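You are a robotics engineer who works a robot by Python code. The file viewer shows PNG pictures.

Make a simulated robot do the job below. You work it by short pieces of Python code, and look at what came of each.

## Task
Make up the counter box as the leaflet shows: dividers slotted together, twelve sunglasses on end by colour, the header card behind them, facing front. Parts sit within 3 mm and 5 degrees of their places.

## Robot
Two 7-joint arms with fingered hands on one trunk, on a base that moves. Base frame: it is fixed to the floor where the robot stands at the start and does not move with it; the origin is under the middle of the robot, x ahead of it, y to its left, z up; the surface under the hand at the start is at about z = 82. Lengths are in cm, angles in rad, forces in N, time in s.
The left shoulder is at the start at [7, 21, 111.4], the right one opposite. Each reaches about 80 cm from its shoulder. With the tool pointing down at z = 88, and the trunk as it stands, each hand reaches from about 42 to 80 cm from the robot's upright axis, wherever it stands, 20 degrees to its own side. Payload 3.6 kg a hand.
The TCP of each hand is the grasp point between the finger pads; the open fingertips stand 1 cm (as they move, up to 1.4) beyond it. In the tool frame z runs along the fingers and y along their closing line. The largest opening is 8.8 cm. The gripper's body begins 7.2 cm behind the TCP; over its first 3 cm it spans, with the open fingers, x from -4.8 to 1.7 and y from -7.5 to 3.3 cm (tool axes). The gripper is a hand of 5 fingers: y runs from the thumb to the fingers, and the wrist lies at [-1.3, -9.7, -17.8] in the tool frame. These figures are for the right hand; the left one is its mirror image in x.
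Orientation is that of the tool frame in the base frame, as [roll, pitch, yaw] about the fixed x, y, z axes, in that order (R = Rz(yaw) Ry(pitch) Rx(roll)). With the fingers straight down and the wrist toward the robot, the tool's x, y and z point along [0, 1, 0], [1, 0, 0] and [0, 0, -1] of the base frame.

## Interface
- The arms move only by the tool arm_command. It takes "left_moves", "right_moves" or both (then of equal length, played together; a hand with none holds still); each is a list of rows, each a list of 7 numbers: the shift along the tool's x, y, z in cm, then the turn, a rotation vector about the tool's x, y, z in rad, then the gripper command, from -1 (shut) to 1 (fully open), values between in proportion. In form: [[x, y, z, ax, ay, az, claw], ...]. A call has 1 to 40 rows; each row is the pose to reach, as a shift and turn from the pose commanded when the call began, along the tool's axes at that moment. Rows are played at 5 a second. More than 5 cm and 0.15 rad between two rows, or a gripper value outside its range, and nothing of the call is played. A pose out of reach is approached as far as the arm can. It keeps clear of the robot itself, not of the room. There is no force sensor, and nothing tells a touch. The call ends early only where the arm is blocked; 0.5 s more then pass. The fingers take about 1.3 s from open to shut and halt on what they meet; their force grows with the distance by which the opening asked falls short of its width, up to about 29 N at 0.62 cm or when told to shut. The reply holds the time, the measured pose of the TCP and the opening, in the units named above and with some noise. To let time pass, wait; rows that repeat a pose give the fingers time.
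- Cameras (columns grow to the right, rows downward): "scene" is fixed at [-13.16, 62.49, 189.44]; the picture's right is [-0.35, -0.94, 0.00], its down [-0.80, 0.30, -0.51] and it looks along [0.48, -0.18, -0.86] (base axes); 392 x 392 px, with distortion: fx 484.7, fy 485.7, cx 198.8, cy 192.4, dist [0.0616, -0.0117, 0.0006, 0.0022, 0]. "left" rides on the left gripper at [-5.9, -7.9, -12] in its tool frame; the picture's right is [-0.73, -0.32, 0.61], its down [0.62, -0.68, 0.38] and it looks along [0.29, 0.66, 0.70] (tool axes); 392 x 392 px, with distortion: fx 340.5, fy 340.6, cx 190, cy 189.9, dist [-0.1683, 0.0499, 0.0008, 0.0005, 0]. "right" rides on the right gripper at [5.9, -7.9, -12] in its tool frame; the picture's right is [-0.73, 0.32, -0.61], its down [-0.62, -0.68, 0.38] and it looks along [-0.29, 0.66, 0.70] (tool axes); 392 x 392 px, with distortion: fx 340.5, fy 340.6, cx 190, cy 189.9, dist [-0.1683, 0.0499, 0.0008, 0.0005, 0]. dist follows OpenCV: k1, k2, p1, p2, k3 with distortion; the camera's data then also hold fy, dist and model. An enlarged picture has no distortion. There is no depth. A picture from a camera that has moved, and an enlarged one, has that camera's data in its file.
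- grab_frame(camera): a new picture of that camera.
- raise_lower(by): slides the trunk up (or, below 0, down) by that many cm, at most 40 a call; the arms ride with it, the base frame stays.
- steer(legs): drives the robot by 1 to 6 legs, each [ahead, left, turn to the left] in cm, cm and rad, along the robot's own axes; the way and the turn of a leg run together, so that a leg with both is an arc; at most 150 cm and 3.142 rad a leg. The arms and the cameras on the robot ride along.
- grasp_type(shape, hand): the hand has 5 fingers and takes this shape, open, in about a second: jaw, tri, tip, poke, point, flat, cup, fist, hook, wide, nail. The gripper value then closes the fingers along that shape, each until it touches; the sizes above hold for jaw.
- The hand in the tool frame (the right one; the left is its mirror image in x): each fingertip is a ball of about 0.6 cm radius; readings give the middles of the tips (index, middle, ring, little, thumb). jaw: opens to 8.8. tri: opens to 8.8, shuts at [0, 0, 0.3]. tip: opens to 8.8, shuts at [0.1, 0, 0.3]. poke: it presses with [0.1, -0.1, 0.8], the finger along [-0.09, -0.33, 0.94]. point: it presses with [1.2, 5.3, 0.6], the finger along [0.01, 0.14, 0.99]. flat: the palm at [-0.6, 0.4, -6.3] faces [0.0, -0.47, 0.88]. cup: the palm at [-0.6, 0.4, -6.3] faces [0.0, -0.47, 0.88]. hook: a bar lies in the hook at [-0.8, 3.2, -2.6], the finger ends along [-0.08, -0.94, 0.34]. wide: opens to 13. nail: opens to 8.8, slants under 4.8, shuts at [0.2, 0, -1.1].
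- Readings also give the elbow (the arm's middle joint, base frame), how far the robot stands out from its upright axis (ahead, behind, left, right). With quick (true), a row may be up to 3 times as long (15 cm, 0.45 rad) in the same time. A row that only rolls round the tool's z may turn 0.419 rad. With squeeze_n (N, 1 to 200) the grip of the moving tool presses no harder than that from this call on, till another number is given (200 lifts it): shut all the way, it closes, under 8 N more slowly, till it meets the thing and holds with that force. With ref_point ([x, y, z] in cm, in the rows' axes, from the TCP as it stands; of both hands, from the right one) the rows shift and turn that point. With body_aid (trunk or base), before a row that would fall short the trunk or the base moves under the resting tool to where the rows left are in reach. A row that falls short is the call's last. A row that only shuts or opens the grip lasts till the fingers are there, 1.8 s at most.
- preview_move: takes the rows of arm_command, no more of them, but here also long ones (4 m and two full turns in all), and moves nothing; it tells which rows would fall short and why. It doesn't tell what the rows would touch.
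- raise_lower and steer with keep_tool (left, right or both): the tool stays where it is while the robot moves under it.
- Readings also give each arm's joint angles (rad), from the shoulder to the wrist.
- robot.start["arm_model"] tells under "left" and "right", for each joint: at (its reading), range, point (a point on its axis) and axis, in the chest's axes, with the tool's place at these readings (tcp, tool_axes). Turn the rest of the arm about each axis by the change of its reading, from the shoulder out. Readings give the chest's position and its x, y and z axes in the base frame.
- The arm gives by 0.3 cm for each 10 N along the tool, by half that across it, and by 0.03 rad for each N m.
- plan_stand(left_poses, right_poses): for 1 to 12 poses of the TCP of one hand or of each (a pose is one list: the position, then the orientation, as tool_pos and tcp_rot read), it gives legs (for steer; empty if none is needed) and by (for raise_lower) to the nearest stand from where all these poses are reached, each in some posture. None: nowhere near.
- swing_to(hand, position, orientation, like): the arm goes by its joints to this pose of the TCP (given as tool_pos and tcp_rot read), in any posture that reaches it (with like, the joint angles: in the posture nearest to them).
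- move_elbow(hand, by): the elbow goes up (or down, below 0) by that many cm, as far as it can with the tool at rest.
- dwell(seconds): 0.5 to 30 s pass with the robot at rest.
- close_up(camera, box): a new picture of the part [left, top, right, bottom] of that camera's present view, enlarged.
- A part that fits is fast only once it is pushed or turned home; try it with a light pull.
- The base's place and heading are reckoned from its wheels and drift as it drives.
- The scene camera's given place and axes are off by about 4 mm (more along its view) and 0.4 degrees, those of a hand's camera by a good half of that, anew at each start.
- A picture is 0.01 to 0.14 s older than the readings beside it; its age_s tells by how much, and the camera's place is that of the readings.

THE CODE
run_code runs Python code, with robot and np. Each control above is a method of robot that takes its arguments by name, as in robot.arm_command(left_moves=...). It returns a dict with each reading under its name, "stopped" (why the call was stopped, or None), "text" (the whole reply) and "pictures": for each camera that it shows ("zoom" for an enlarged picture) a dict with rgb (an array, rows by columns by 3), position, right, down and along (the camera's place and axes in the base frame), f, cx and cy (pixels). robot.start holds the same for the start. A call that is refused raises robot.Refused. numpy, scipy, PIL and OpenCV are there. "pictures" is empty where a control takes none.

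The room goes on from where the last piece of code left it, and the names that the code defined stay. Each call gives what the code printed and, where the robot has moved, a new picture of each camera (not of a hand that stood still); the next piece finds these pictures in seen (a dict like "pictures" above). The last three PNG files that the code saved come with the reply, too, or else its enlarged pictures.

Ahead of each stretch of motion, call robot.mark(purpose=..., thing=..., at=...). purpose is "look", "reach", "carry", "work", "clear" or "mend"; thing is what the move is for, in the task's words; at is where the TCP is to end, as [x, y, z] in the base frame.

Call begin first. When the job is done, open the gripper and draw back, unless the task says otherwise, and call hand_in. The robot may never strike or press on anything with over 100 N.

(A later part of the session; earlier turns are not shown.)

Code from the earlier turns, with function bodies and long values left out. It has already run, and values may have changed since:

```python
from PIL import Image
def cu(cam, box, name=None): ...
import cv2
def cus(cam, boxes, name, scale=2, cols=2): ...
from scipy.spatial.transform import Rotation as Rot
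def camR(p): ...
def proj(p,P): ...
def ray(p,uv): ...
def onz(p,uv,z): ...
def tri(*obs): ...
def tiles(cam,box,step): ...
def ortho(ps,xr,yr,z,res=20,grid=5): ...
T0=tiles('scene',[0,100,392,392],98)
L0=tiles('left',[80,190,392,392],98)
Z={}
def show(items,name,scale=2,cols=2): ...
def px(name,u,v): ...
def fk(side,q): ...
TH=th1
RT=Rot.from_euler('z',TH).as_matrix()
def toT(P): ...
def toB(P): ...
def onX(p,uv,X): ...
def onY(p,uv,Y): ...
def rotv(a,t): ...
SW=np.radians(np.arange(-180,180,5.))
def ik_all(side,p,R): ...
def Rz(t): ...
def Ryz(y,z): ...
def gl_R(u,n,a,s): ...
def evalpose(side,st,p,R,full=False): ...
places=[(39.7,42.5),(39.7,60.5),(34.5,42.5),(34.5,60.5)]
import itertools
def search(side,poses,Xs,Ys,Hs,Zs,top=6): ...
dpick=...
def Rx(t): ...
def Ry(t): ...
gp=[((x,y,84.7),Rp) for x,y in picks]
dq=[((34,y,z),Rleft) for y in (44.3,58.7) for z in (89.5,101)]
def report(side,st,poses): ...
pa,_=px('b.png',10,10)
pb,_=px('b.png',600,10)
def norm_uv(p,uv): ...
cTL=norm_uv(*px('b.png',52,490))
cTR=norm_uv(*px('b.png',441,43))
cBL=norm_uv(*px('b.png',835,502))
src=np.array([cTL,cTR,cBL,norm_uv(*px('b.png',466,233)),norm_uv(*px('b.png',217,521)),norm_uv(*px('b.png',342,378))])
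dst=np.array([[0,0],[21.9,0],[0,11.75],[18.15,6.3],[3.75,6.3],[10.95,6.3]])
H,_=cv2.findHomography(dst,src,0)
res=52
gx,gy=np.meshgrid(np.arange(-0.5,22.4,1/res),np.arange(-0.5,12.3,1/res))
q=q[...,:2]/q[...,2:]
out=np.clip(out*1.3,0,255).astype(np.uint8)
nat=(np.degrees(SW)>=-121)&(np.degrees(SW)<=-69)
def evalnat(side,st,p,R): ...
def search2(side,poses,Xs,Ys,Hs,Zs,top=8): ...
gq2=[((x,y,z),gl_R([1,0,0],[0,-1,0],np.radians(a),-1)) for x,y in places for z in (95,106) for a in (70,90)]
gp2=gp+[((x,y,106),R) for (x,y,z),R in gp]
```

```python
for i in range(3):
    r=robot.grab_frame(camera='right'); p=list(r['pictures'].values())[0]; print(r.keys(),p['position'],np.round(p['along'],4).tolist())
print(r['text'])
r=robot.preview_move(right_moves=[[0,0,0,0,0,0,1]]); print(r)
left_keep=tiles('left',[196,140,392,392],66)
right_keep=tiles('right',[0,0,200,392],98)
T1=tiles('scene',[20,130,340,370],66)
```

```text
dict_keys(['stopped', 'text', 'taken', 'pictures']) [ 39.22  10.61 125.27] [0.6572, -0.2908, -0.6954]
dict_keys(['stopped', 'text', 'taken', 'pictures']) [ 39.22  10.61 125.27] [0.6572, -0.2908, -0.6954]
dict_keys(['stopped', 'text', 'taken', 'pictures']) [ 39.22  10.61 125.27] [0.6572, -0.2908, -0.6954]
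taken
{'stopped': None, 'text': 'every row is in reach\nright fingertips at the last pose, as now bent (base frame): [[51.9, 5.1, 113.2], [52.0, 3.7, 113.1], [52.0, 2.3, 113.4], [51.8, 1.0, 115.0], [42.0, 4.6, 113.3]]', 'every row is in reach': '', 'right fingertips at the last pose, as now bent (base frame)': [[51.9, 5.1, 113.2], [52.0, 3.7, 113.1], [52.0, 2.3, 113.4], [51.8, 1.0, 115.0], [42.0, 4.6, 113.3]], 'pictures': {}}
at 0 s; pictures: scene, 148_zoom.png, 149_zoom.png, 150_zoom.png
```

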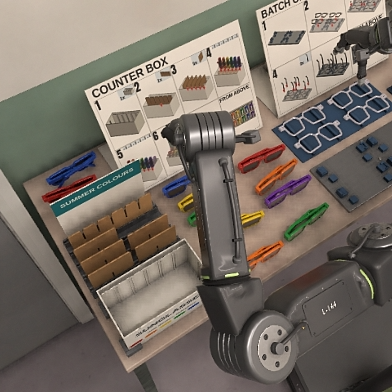

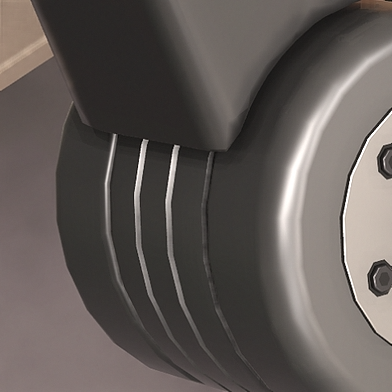

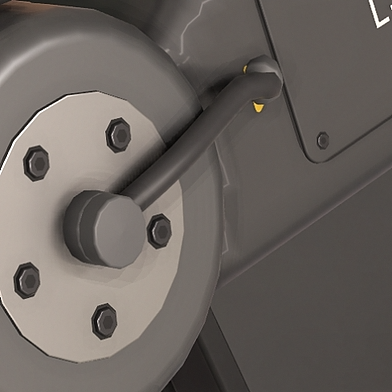

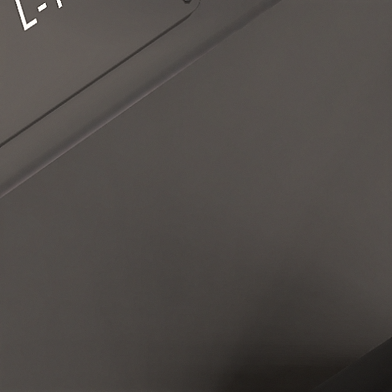

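```python
S=robot.start
LOG=[]
def upd(r):
    global S
    S=r; LOG.append(r)
    if r.get('stopped'): print('STOPPED:',r['stopped'])
    return r
def pose(side='right',s=None):
    s=s or S
    return toT(s[side+'_tool_pos']), RT.T@Rot.from_euler('xyz',s[side+'_tcp_rot']).as_matrix()
def stand():
    x,y,h=S['robot x, y, heading']; p=toT([x,y,0]); return (p[0],p[1],h-TH,S['chest position'][2])
def leg_to(X,Y,h):
    x0,y0,h0,_=stand(); d=np.array([X-x0,Y-y0,0]); t=h-h0
    v=Rz(-(h0+t/2))@d/np.sinc(t/2/np.pi); return [float(v[0]),float(v[1]),float(t)]
def mark(purpose,thing,pT): robot.mark(purpose=purpose,thing=thing,at=[round(float(v),1) for v in toB(pT)])
def status(side='right'):
    p,R=pose(side); print('t',S['clock'],side,'T',p,'y',R[:,1].round(3).tolist(),'z',R[:,2].round(3).tolist(),'w',S[side+'_width'],'q',np.array(S[side+'_joint angles']),'E',toT(S[side+'_elbow']).round(0),'stand',np.round(stand(),2))
lg=leg_to(-8,58,0); print(lg)
mark('reach','long divider',[57,48,89.7])
upd(robot.steer(legs=[lg])); print(S['text']); status()
```

```text
[-14.569960166862469, 56.93204025601159, 0.22847852173803185]
clock: 3.7
left_tool_pos: [2.82, 106.94, 117.91]
left_tcp_rot: [-3.138, 0.0, 1.793]
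left_width: 8.78
left_shape: jaw
left_fingertips: [[-0.5, 4.89, 0.13], [0.88, 4.97, 0.3], [2.36, 5.02, -0.03], [3.61, 4.79, -1.57], [-0.01, -5.01, 0.17]]
left_joint angles: [0.885, 2.007, -0.29, 1.911, 1.965, -1.412, 0.192]
left_elbow: [-32.38, 103.06, 121.05]
right_tool_pos: [24.29, 70.28, 113.35]
right_tcp_rot: [-3.141, -0.002, 1.793]
right_width: 8.76
right_shape: jaw
right_fingertips: [[0.53, 4.91, 0.15], [-0.91, 4.99, 0.22], [-2.26, 4.99, 0.04], [-3.63, 4.79, -1.54], [0.06, -5.03, 0.09]]
right_joint angles: [2.299, 0.229, -1.738, 1.714, 1.63, -1.412, 1.477]
right_elbow: [14.3, 37.63, 131.34]
trunk travel left (down, up): [-65.0, 29.0]
robot x, y, heading: [-21.1, 55.45, 0.231]
stands out: [53.6, 26.7, 56.0, 30.8]
chest position: [-20.71, 55.44, 111.4]
chest axes: [[0.9753, 0.221, -0.0018], [-0.221, 0.9753, -0.0003], [0.0017, 0.0007, 1.0]]
t 3.7 right T [ 39.39  63.07 113.35] y [1.0, -0.003, -0.001] z [-0.001, 0.002, -1.0] w 8.76 q [ 2.3   0.23 -1.74  1.71  1.63 -1.41  1.48] E [ 22.  33. 131.] stand [ -8.17  58.76   0.01 111.4 ]
at 4 s; pictures: scene, right, left
```

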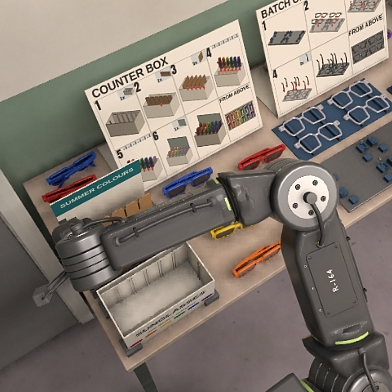

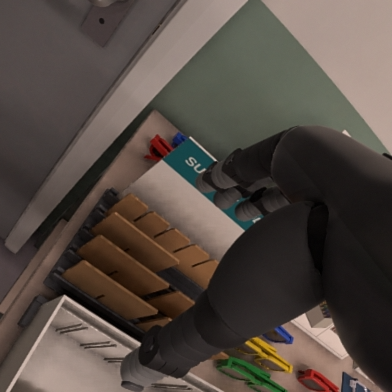

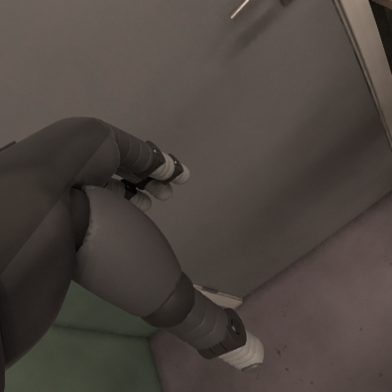

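```python
T2=tiles('scene',[20,130,340,370],66)
show([('r2','right',[20,270,142,392]),('r3','right',[60,180,190,310]),('r4','right',[200,300,340,392]),('r5','right',[130,120,230,220])],'a.png',1.5)
Image.fromarray(ortho(T2,[10,75],[5,80],82,res=14)).save('b.png')
```

```text
at 4 s; pictures: a.png, b.png
```

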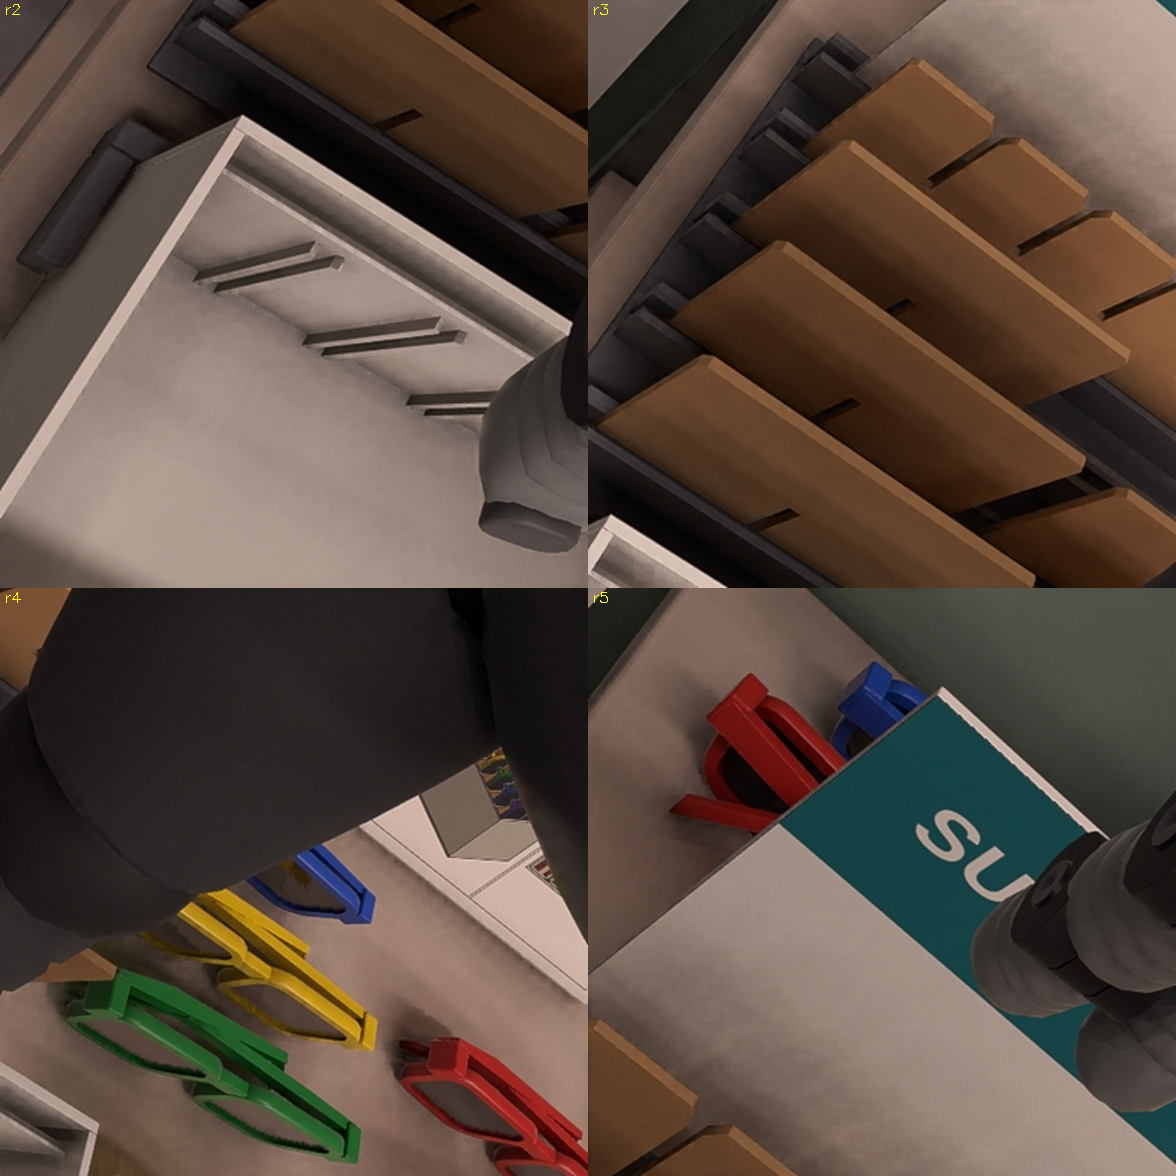

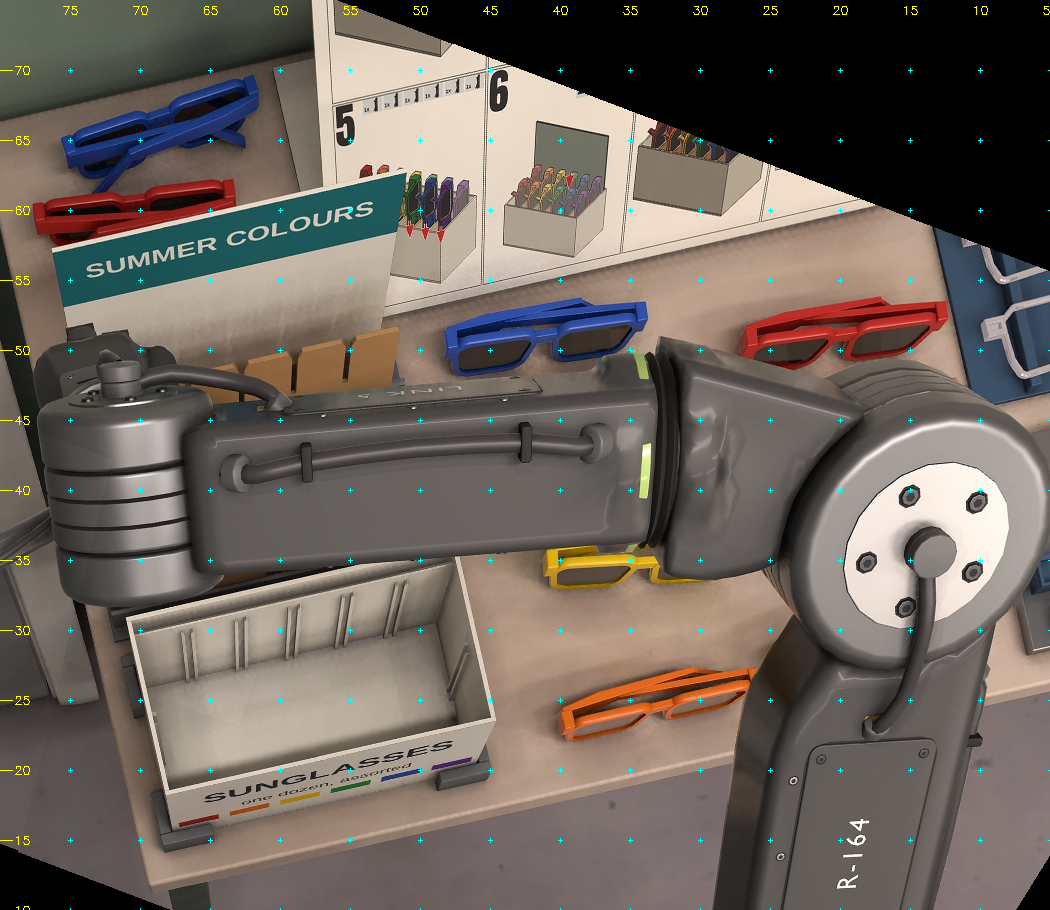

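```python
lib = r'''
from scipy.optimize import least_squares
from scipy.ndimage import map_coordinates, gaussian_filter
C0=np.array([35.98,51.5,82.0])
def rv(w): return cv2.Rodrigues(np.array(w,float))[0]
def campose(p,PAR):
    """true camera pose in the world (table) frame: position, matrix with camera axes as columns"""
    if '_C' not in p:
        p['_C']=RT.T@camR(p).T; p['_o']=toT(p['position'])
    C,o=p['_C'],p['_o']; m=PAR['m_'+p['cam']]
    o=o+C@m[:3]; C=C@rv(m[3:])
    if p['cam']!='scene':
        d=PAR['d%d'%p['ep']]; Rd=rv([0,0,d[3]]); o=Rd@(o-C0)+C0+d[:3]; C=Rd@C
    k='v%s'%p.get('view')
    if k in PAR: o=o+PAR[k][:3]; C=rv(PAR[k][3:])@C
    return o,C
def wproj(p,P,PAR_=None):
    o,C=campose(p,PAR_ or PAR); c=(np.atleast_2d(P)-o)@C
    x=c[:,0]/c[:,2]; y=c[:,1]/c[:,2]
    if p.get('dist') is not None:
        k1,k2,p1,p2,k3=p['dist']; r2=x*x+y*y; s=1+k1*r2+k2*r2*r2
        x,y=x*s+2*p1*x*y+p2*(r2+2*x*x), y*s+p1*(r2+2*y*y)+2*p2*x*y
    return np.stack([p['f']*x+p['cx'],p.get('fy',p['f'])*y+p['cy']],1)
def wray(p,uv):
    o,C=campose(p,PAR); d=C@np.array([(uv[0]-p['cx'])/p['f'],(uv[1]-p['cy'])/p['f'],1]); return o,d/np.linalg.norm(d)
def won(obs,axis,val):
    o,d=wray(*obs); return o+d*(val-o[axis])/d[axis]
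def wtri(*obs):
    A=np.zeros((3,3)); b=np.zeros(3); rs=[wray(p,uv) for p,uv in obs]
    for o,d in rs:
        M=np.eye(3)-np.outer(d,d); A+=M; b+=M@o
    P=np.linalg.solve(A,b)
    return P,[round(float(np.linalg.norm(np.cross(P-o,d))),3) for o,d in rs]
def find_edges(p,segs,PAR,r=6,step=7,thr=4,mask=None):
    """segs: (n,2,3). returns rows: seg, t, u, v, nx, ny, strength"""
    if '_g' not in p: p['_g']=np.stack([gaussian_filter(p['rgb'][...,c].astype(np.float32),0.7) for c in range(3)])
    g=p['_g']; out=[]; offs=np.arange(-r-1,r+1.01,0.5)
    for i,(a,b) in enumerate(segs):
        e=wproj(p,[a,b],PAR); L=np.linalg.norm(e[1]-e[0])
        if L<6 or L>8000: continue
        n=max(2,int(L/step)); t=(np.arange(n)+0.5)/n; t=t[(t*L>3)&((1-t)*L>3)]
        if not len(t): continue
        P=a+t[:,None]*(b-a); uv=wproj(p,P,PAR); m=(uv>r+3).all(1)&(uv<388-r).all(1)
        if mask is not None and m.any(): m&=mask(p,P,uv,i)
        if not m.any(): continue
        t,uv=t[m],uv[m]; d=(e[1]-e[0])/L; nn=np.array([-d[1],d[0]])
        pr=0
        for s in (-2,0,2):
            q=uv[:,None,:]+offs[None,:,None]*nn+s*d
            pr=pr+np.stack([map_coordinates(g[c],[q[...,1],q[...,0]],order=1) for c in range(3)],-1)/3
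        gr=np.linalg.norm(pr[:,2:]-pr[:,:-2],axis=2); oo=offs[1:-1]
        pk=np.zeros_like(gr,bool); pk[:,1:-1]=(gr[:,1:-1]>=gr[:,:-2])&(gr[:,1:-1]>gr[:,2:])
        sc=np.where(pk&(gr>thr),np.sqrt(gr)*np.exp(-0.5*(oo/(0.6*r))**2),0); j=sc.argmax(1)
        for k in range(len(t)):
            if sc[k,j[k]]<=0: continue
            y0,y1,y2=gr[k,j[k]-1:j[k]+2]; o=oo[j[k]]+0.25*(y0-y2)/(y0-2*y1+y2-1e-9)
            w=uv[k]+o*nn; out.append([i,t[k],w[0],w[1],nn[0],nn[1],y1])
    return np.array(out).reshape(-1,7)
def fit(jobs,free,radii=(8,4,2.5),sig=1.0,pts=(),verbose=True,PAR_=None):
    """jobs: (pic, model(PAR)->segs, mask); free: {name: (prior mean or None, sigmas)}; pts: (pic,uv,f(PAR)->P,sigma)"""
    PP=PAR_ or PAR
    names=list(free); x0=np.concatenate([PP[n] for n in names]); sz=np.cumsum([0]+[len(PP[n]) for n in names])
    mu=np.concatenate([PP[n] if free[n][0] is None else free[n][0] for n in names]); sg=np.concatenate([np.broadcast_to(free[n][1],len(PP[n])) for n in names]).astype(float)
    def setp(x):
        Q=dict(PP)
        for i,n in enumerate(names): Q[n]=x[sz[i]:sz[i+1]].copy()
        return Q
    x=x0.copy()
    for r in radii:
        Q=setp(x); obs=[find_edges(p,mod(Q),Q,r=r*(p['f']/1500)**0.5,mask=mk) for p,mod,mk in jobs]
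        def res(y,raw=False):
            Q=setp(x+y*sg); out=[]; cache={}
            for (p,mod,mk),o in zip(jobs,obs):
                if not len(o): out.append(np.zeros(0)); continue
                if mod not in cache: cache[mod]=mod(Q)
                s=cache[mod][o[:,0].astype(int)]; P=s[:,0]+o[:,1:2]*(s[:,1]-s[:,0])
                out.append(((wproj(p,P,Q)-o[:,2:4])*o[:,4:6]).sum(1))
            if raw: return out
            e=np.concatenate(out) if out else np.zeros(0); c=max(0.6,r/5); e=np.sign(e)*c*np.sqrt(np.log1p((e/c)**2))/sig
            ep=[((wproj(p,f(Q),Q)[0]-uv)/s) for p,uv,f,s in pts]
            return np.concatenate([e,(x+y*sg-mu)/sg]+ep)
        sol=least_squares(res,np.zeros(len(x)),method='lm',max_nfev=60*len(x),diff_step=None); rr=res(sol.x,True); x=x+sol.x*sg
    cov=np.linalg.inv(sol.jac.T@sol.jac); sd=np.sqrt(np.diag(cov))*sg
    PP.update({n:setp(x)[n] for n in names})
    if verbose:
        for i,n in enumerate(names): print(' ',n,np.round(x[sz[i]:sz[i+1]],4).tolist(),'+-',np.round(sd[sz[i]:sz[i+1]],3).tolist())
        print('  n/med res',[(len(e),round(float(np.median(np.abs(e))),2) if len(e) else None) for e in rr])
    return obs
def overlay(items,name,scale=1.5,cols=2,gain=1.0):
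    ims=[]
    for p,segs in items:
        im=cv2.resize(np.clip(p['rgb']*gain,0,255).astype(np.uint8),None,fx=scale,fy=scale,interpolation=cv2.INTER_CUBIC)
        for a,b in segs:
            t=np.linspace(0,1,max(2,int(np.linalg.norm(b-a)/0.25)))[:,None]
            for u,v in (wproj(p,a+t*(b-a))+0.5)*scale-0.5:
                if 0<=u<im.shape[1] and 0<=v<im.shape[0]: cv2.circle(im,(int(round(u*16)),int(round(v*16))),12,(0,255,255),-1,cv2.LINE_AA,4)
        ims.append(im)
    Z['_lay',name]=([name+str(i) for i in range(len(items))],scale,cols)
    for i,(p,_) in enumerate(items): Z[name+str(i)]=p
    while len(ims)%cols: ims.append(np.zeros_like(ims[0]))
    Image.fromarray(np.vstack([np.hstack(ims[i:i+cols]) for i in range(0,len(ims),cols)])).save(name)
def rect(x0,x1,y0,y1,z):
    c=np.array([[x0,y0,z],[x1,y0,z],[x1,y1,z],[x0,y1,z]],float); return [(c[i],c[(i+1)%4]) for i in range(4)]
'''
open('lib.py','w').write(lib); exec(lib)
EP=1
def cu(cam, box, name=None):
    p=robot.close_up(camera=cam, box=[int(round(b)) for b in box])['pictures']['zoom']; p['cam']=cam; p['ep']=EP; p['view']='%s%d'%(cam[0],len(LOG))
    return p
for p in T0+T1+T2: p.update(cam='scene',ep=0,view='s')
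for p in L0+left_keep: p.update(cam='left',ep=0,view='l0')
for p in right_keep: p.update(cam='right',ep=0,view='r0')
for k in ['l1','l2','l3','l4','l5']: Z[k].update(cam='left',ep=0,view='l0')
for k in ['s%d'%i for i in range(1,11)]: Z[k].update(cam='scene',ep=0,view='s')
for k in ['r2','r3','r4','r5']: Z[k].update(cam='right',ep=1,view='r1')
PAR=dict(m_scene=np.zeros(6),m_left=np.zeros(6),m_right=np.zeros(6),d0=np.zeros(4),d1=np.zeros(4),box=np.array([11.72,21.92,91.9,0.3]))
def rim(Q):
    a,b,z,w=Q['box']; x,y=C0[:2]
    return np.array(rect(x-a/2,x+a/2,y-b/2,y+b/2,z)+rect(x-a/2+w,x+a/2-w,y-b/2+w,y+b/2-w,z))
sb=[cu('scene',b) for b in [[88,255,154,321],[108,300,174,366],[145,228,211,294],[160,265,226,331]]]
rb=[cu('right',b) for b in [[20,285,100,365],[0,326,66,392],[150,326,216,392],[70,300,136,366]]]
overlay([(p,rim(PAR)) for p in sb],'a.png'); overlay([(p,rim(PAR)) for p in rb],'b.png')
```

```text
at 4 s; pictures: a.png, b.png
```

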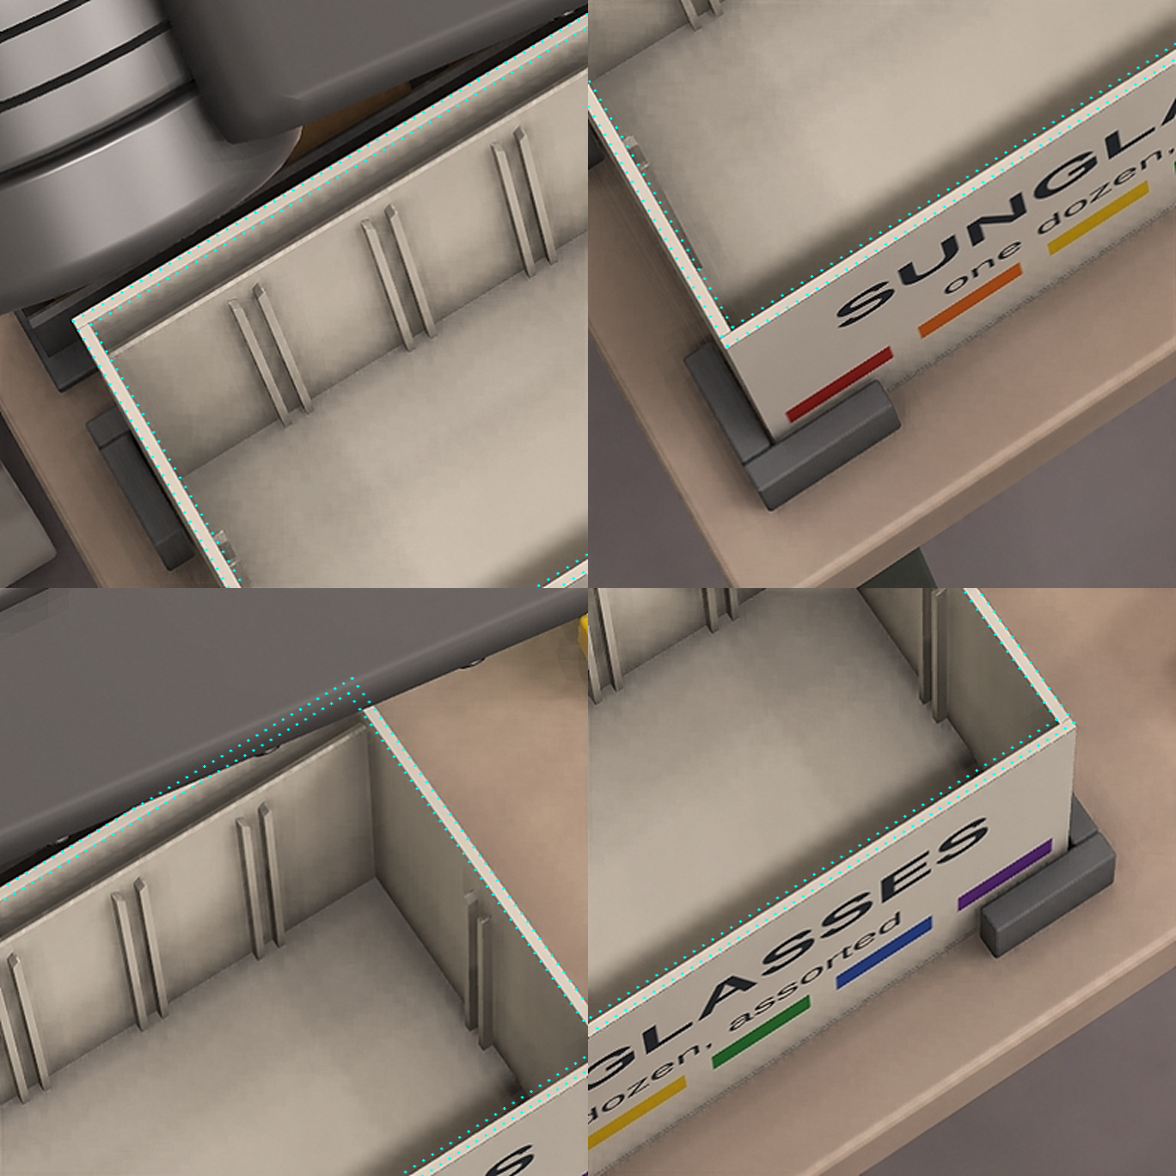

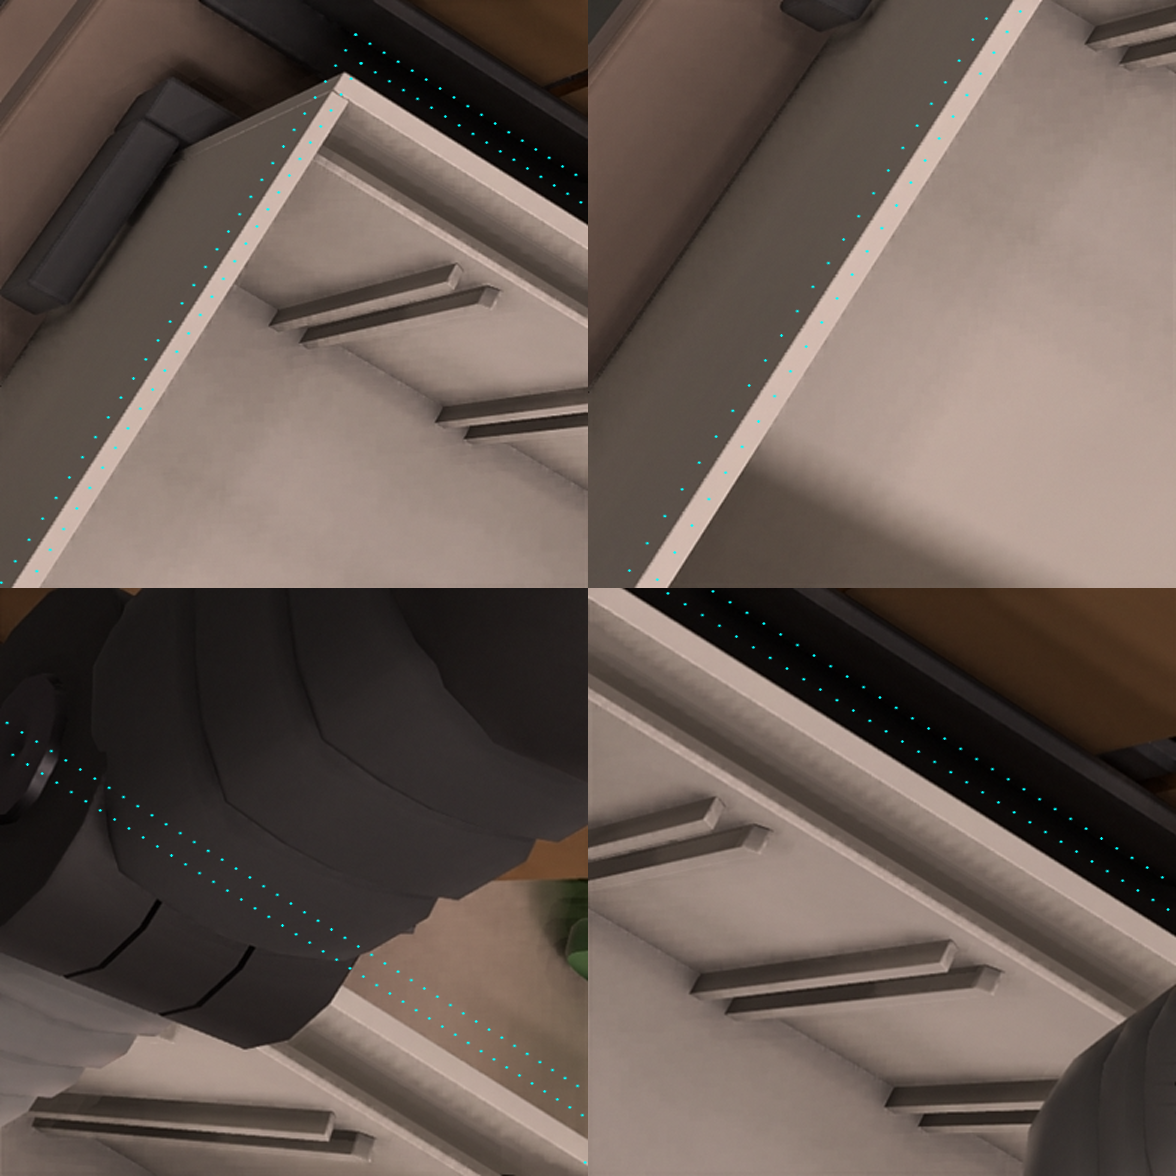

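```python
PAR['rib']=np.array([40.35,3.6,0.45,0.22,82.3,89.9])  # front face x, pitch, gap, width, floor z, top of straight part
PAR['iw']=np.array([40.65,0.15,91.3])  # inner wall front face x, thickness, top
def ribs(Q):
    x,pt,g,w,z0,z1=Q['rib']; s=[]
    for k in range(-2,3):
        for o in (-g/2-w,-g/2,g/2,g/2+w):
            s.append(([x,C0[1]+k*pt+o,z0+0.3],[x,C0[1]+k*pt+o,z1-0.3]))
    return np.array(s)
def inwall(Q):
    x,t,z=Q['iw']; b=Q['box'][1]/2-0.5
    return np.array([([x,C0[1]-b,z],[x,C0[1]+b,z]),([x+t,C0[1]-b,z],[x+t,C0[1]+b,z])])
def boxm(Q): return np.concatenate([rim(Q),ribs(Q),inwall(Q)])
def corner(sx,sy): return lambda Q:np.array([C0[0]+sx*Q['box'][0]/2,C0[1]+sy*Q['box'][1]/2,Q['box'][2]])
def ribfoot(k,o): return lambda Q:np.array([Q['rib'][0],C0[1]+k*Q['rib'][1]+o*(Q['rib'][2]/2+Q['rib'][3]/2),Q['rib'][4]])
P_=lambda nm,u,v,f,s=1.5:(*px(nm,u,v),f,s)
PTS=[P_('a.png',72,321,corner(1,1)),P_('a.png',725,347,corner(-1,1)),P_('a.png',1076,724,corner(-1,-1)),
     P_('a.png',286,426,ribfoot(2,1)),P_('a.png',309,412,ribfoot(2,-1)),P_('a.png',260,959,ribfoot(-2,1)),P_('a.png',282,946,ribfoot(-2,-1)),
     P_('b.png',344,72,corner(1,1)),P_('b.png',272,326,ribfoot(2,1),3),P_('b.png',302,344,ribfoot(2,-1),3),P_('b.png',888,1109,ribfoot(0,1),3),P_('b.png',30,1115,ribfoot(-2,1),5),
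     (Z['l1'],((260.5/1.5-.5),(280.5/1.5-.5)),corner(1,-1),1.5),(Z['s1'],((398.5/1.5-.5),((970-588+.5)/1.5-.5)),corner(1,-1),1.5)]
z6=np.zeros(6); z4=np.zeros(4)
FREE=dict(m_scene=(z6,[.4,.4,.8,.007,.007,.007]),m_left=(z6,[.2,.2,.3,.004,.004,.004]),m_right=(z6,[.2,.2,.3,.004,.004,.004]),d0=(z4,[2,2,1e-3,.03]),d1=(z4,[2,2,1e-3,.03]),
          box=(PAR['box'].copy(),[.3,.3,.5,.05]),rib=(PAR['rib'].copy(),[.3,.05,.05,.03,.5,1e-3]))
_=fit([],FREE,radii=(3,),pts=PTS)
overlay([(p,boxm(PAR)) for p in [sb[0],sb[2],rb[0],rb[3]]],'c.png')
```

```text
m_scene [-0.0445, -0.0204, -0.3071, 0.0024, -0.0002, -0.0022] +- [0.301, 0.331, 0.553, 0.003, 0.003, 0.002]
  m_left [-0.0027, -0.0004, 0.0032, 0.0, -0.0, 0.0] +- [0.199, 0.199, 0.299, 0.004, 0.004, 0.004]
  m_right [-0.0679, 0.039, 0.1902, -0.0001, -0.0012, 0.0005] +- [0.195, 0.198, 0.281, 0.004, 0.004, 0.004]
  d0 [0.251, 0.1589, 0.0, 0.0008] +- [0.435, 0.324, 0.001, 0.029]
  d1 [0.6738, 0.0356, -0.0, -0.0018] +- [0.302, 0.275, 0.001, 0.007]
  box [11.7316, 21.9518, 92.4078, 0.3] +- [0.085, 0.132, 0.325, 0.05]
  rib [40.5196, 3.6223, 0.4468, 0.2189, 82.3866, 89.9] +- [0.09, 0.023, 0.038, 0.028, 0.316, 0.001]
  n/med res []
at 4 s; pictures: c.png
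```

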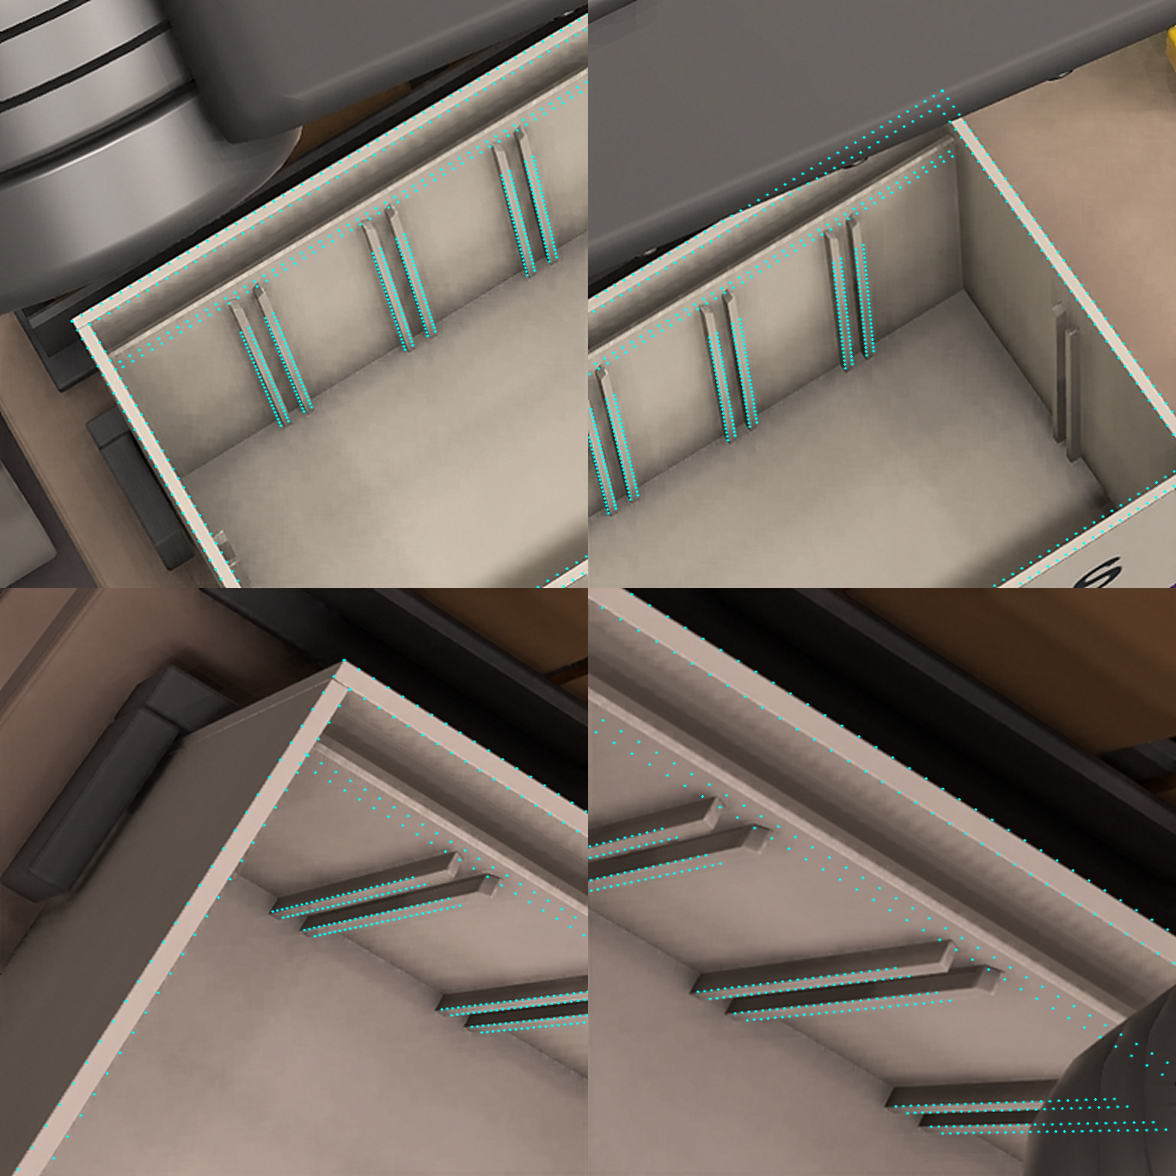

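```python
PAR['box'][3]=0.25; PAR['iw'][:]=[40.8,0.12,91.7]
FREE['box']=(PAR['box'].copy(),[.3,.3,.5,.05]); FREE['iw']=(PAR['iw'].copy(),[.2,.03,.4])
JOBS=[(p,boxm,None) for p in [sb[0],sb[1],sb[3],Z['s3'],Z['s5'],rb[0],rb[1],rb[3],Z['l1']]]
_=fit(JOBS,FREE,radii=(4,3,2),sig=2,pts=[(a,b,c,s*2) for a,b,c,s in PTS])
overlay([(p,boxm(PAR)) for p in [sb[0],Z['l1'],rb[0],sb[3]]],'c.png')
```

```text
m_scene [0.3248, -0.1322, 0.0356, 0.001, -0.0039, -0.0018] +- [0.167, 0.287, 0.468, 0.003, 0.001, 0.001]
  m_left [-0.0061, -0.0016, -0.008, 0.0018, -0.0006, -0.0014] +- [0.193, 0.197, 0.27, 0.003, 0.004, 0.004]
  m_right [-0.0148, 0.006, 0.0557, 0.0003, -0.0008, 0.0006] +- [0.187, 0.194, 0.239, 0.003, 0.003, 0.003]
  d0 [0.123, 0.2218, 0.0, 0.0079] +- [0.278, 0.26, 0.001, 0.004]
  d1 [0.7327, -0.0199, -0.0, 0.0012] +- [0.258, 0.237, 0.001, 0.004]
  box [11.7889, 21.8693, 92.4423, 0.2895] +- [0.064, 0.115, 0.215, 0.003]
  rib [40.5392, 3.5936, 0.4166, 0.2226, 82.4343, 89.9] +- [0.034, 0.019, 0.01, 0.007, 0.264, 0.001]
  iw [40.8663, 0.1114, 91.6176] +- [0.032, 0.004, 0.212]
  n/med res [(376, 0.11), (148, 0.31), (164, 0.3), (392, 0.11), (295, 0.09), (313, 0.1), (148, 0.07), (368, 0.13), (228, 0.09)]
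at 4 s; pictures: c.png
```

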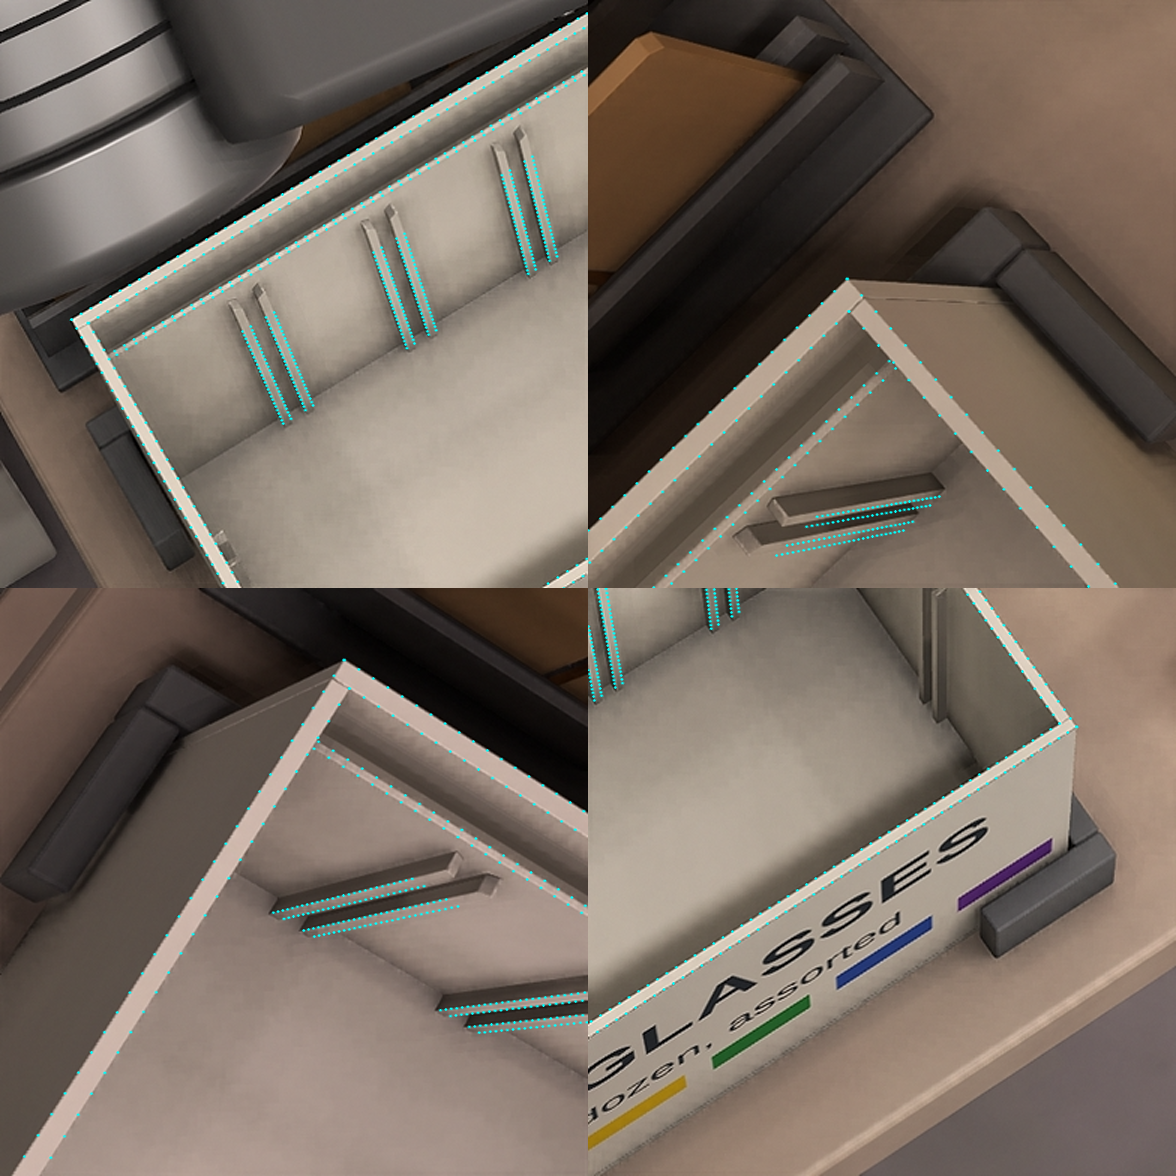

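```python
rr1=cu('right',[85,180,151,246]); rr2=cu('right',[60,235,126,301]); rr3=cu('right',[150,120,216,186]); rr4=cu('right',[150,205,236,291])
overlay([(rr1,[]),(Z['s6'],[]),(rr2,[]),(rr4,[])],'a.png',gain=1.4)
print('rib top',won(px('c.png',447,877),0,PAR['rib'][0]),won(px('c.png',458,852),0,PAR['iw'][0]))
print('side ribs',won(px('c.png',930,701),2,82.43),won(px('c.png',922,697),2,82.43),won(px('c.png',937,722),2,82.43),won(px('c.png',946,716),2,82.43))
```

```text
rib top [40.54 58.96 90.73] [40.87 59.06 90.92]
side ribs [35.77 40.99 82.43] [35.97 41.1  82.43] [35.18 41.15 82.43] [35.19 40.87 82.43]
at 4 s; pictures: a.png
```

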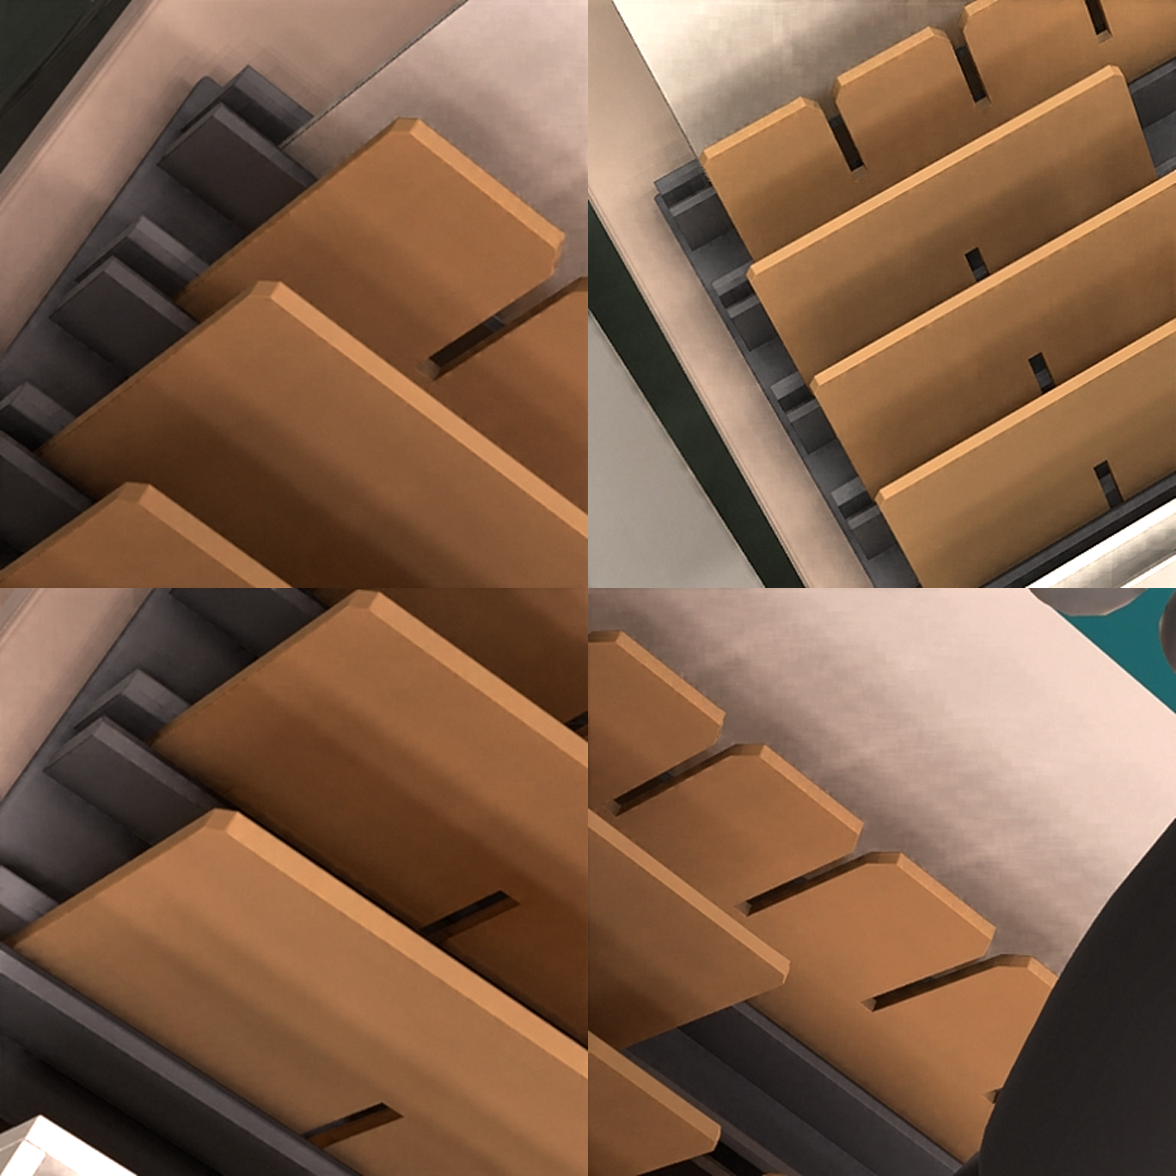

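```python
lib2=r'''
def poly_short(Q):
    L,H,sw,sd,c,cs=Q['short']; h=L/2; s=sw/2
    return np.array([(-h+c,0),(h-c,0),(h,-c),(h,-H+c),(h-c,-H),(s+cs,-H),(s,-H+cs*1.5),(s,-sd),(-s,-sd),(-s,-H+cs*1.5),(-s-cs,-H),(-h+c,-H),(-h,-H+c),(-h,-c)])
def poly_long(Q):
    L,H,sw,sd,c,cs=Q['long']; h=L/2; s=sw/2; pt=Q['rib'][1]; p=[(-h+c,0)]
    for k in range(-2,3):
        y=k*pt; p+=[(y-s-cs,0),(y-s,-cs*1.5),(y-s,-sd),(y+s,-sd),(y+s,-cs*1.5),(y+s+cs,0)]
    return np.array(p+[(h-c,0),(h,-c),(h,-H+c),(h-c,-H),(-h+c,-H),(-h,-H+c),(-h,-c)])
def poly_card(Q):
    L,H=Q['card'][:2]; h=L/2
    return np.array([(-h,0),(h,0),(h,-H),(-h,-H)])
def ppose(v,yaw=0): return v[:3], rv(v[3:])@Rz(yaw)
def plate_segs(poly,t,o,R,cam):
    """local: x normal, y length, z up. only edges with a face turned to the camera"""
    c=R.T@(cam-o); s=[]
    for i in range(len(poly)):
        a,b=poly[i],poly[(i+1)%len(poly)]; d=b-a; m=np.array([-d[1],d[0]]); side=(c[1:]-a)@m>0
        for sg in (-1,1):
            if side or sg*c[0]>t/2: s.append(([sg*t/2,*a],[sg*t/2,*b]))
    return np.array(s)@R.T+o
def pmodel(name,polyf,pic,yaw=0,tkey='th'):
    cam=campose(pic,PAR)[0]; o,R=ppose(PAR[name],yaw); poly=polyf(PAR); t=PAR[tkey][0]; c=R.T@(cam-o); idx=[]
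    for i in range(len(poly)):
        a,b=poly[i],poly[(i+1)%len(poly)]; d=b-a; m=np.array([-d[1],d[0]]); side=(c[1:]-a)@m>0
        for sg in (-1,1):
            if side or sg*c[0]>t/2: idx.append((i,(i+1)%len(poly),sg))
    idx=np.array(idx)
    def f(Q):
        o,R=ppose(Q[name],yaw); poly=polyf(Q); x=idx[:,2:3]*Q[tkey][0]/2
        return np.stack([np.hstack([x,poly[idx[:,0]]]),np.hstack([x,poly[idx[:,1]]])],1)@R.T+o
    return f
def zmask(zmin): return lambda p,P,uv,i:P[:,2]>zmin
'''
open('lib2.py','w').write(lib2); exec(lib2)
print('long L',wtri(px('a.png',398,120),px('a.png',704,156)))
print('s3 L',wtri(px('a.png',257,283),px('a.png',753,269)))
print('s2 L',wtri(px('a.png',125,484),px('a.png',817,377)))
print('s1 L',wtri(px('a.png',218,810),px('a.png',882,492)))
print('s3 R',wtri(px('a.png',783,965),px('a.png',1115,71)))
print('long slot bottom',wtri(px('a.png',435,379),px('a.png',864,166)))
print('s1 slot top',wtri(px('a.png',384,1103),px('a.png',1094,465)))
print('groove',wtri(px('a.png',104,257),px('a.png',727,312)),wtri(px('a.png',217,105),px('a.png',672,215)))
print('card TL',wtri((Z['r5'],((938-588)/1.5,(695-588)/1.5)),(Z['s8'],((769-588)/1.5,529/1.5))))
print('card TR',wtri((Z['l4'],((808-588)/1.5,80/1.5)),(Z['s2'],((872-588)/1.5,(659-588)/1.5))))
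print('s4 R',wtri((Z['l1'],(60/1.5,33/1.5)),(Z['s1'],(305/1.5,(855-588)/1.5))))
print('s5 R',wtri((Z['l2'],((855-588)/1.5,319/1.5)),(Z['s1'],(235/1.5,(756-588)/1.5))))
print('long R',wtri((Z['l2'],((645-588)/1.5,107/1.5)),(Z['s2'],((958-588)/1.5,(947-588)/1.5))))
```

```text
long L (array([57.02, 61.92, 91.05]), [0.032, 0.032])
s3 L (array([53.85, 62.24, 90.42]), [0.012, 0.012])
s2 L (array([50.49, 62.19, 90.05]), [0.036, 0.036])
s1 L (array([46.67, 62.23, 90.58]), [0.037, 0.037])
s3 R (array([53.21, 52.24, 91.52]), [0.065, 0.065])
long slot bottom (array([56.6 , 58.46, 87.07]), [0.075, 0.075])
s1 slot top (array([45.94, 57.44, 87.25]), [0.014, 0.014])
groove (array([56.5 , 63.27, 84.06]), [0.013, 0.013]) (array([59.34, 63.3 , 85.06]), [0.06, 0.06])
card TL (array([ 59.85,  61.91, 101.93]), [0.01, 0.01])
card TR (array([ 59.33,  40.94, 102.3 ]), [0.077, 0.077])
s4 R (array([46.24, 40.56, 91.53]), [0.027, 0.027])
s5 R (array([49.67, 40.57, 91.58]), [0.0, 0.0])
long R (array([56.72, 41.  , 91.47]), [0.057, 0.057])
at 4 s; pictures: none, as the robot has not moved
```

```python
PAR.update(short=np.array([10.35,8.5,0.4,4.25,0.2,0.25]),long=np.array([21.15,8.5,0.42,4.25,0.2,0.25]),card=np.array([21.0,19.3]),th=np.array([0.3]),thc=np.array([0.25]))
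PAR.update(L=np.array([56.8,51.45,91.5,0,0,0.]),s1=np.array([46.25,57.2,91.5,0,0,0.]),s2=np.array([49.7,57.2,91.5,0,0,0.]),s3=np.array([53.2,57.2,91.5,0,0,0.]),s4=np.array([46.25,45.6,91.5,0,0,0.]),s5=np.array([49.7,45.6,91.5,0,0,0.]),K=np.array([59.6,51.45,102.3,0,0,0.]))
PF=dict(L=poly_long,s1=poly_short,s2=poly_short,s3=poly_short,s4=poly_short,s5=poly_short,K=poly_card)
def pm(n,p,yaw=0): return pmodel(n,PF[n],p,yaw,'thc' if n=='K' else 'th')
def allplates(p,names=None): return np.concatenate([pm(n,p)(PAR) for n in (names or PF)])
def clipz(segs,z):
    out=[]
    for a,b in segs:
        if a[2]<z and b[2]<z: continue
        if a[2]<z: a=b+(a-b)*(b[2]-z)/(b[2]-a[2])
        if b[2]<z: b=a+(b-a)*(a[2]-z)/(a[2]-b[2])
        out.append((a,b))
    return np.array(out)
overlay([(p,clipz(allplates(p),86.5)) for p in [rr1,Z['s6'],Z['l2'],Z['s1']]],'a.png',gain=1.3)
```

```text
at 4 s; pictures: a.png
```

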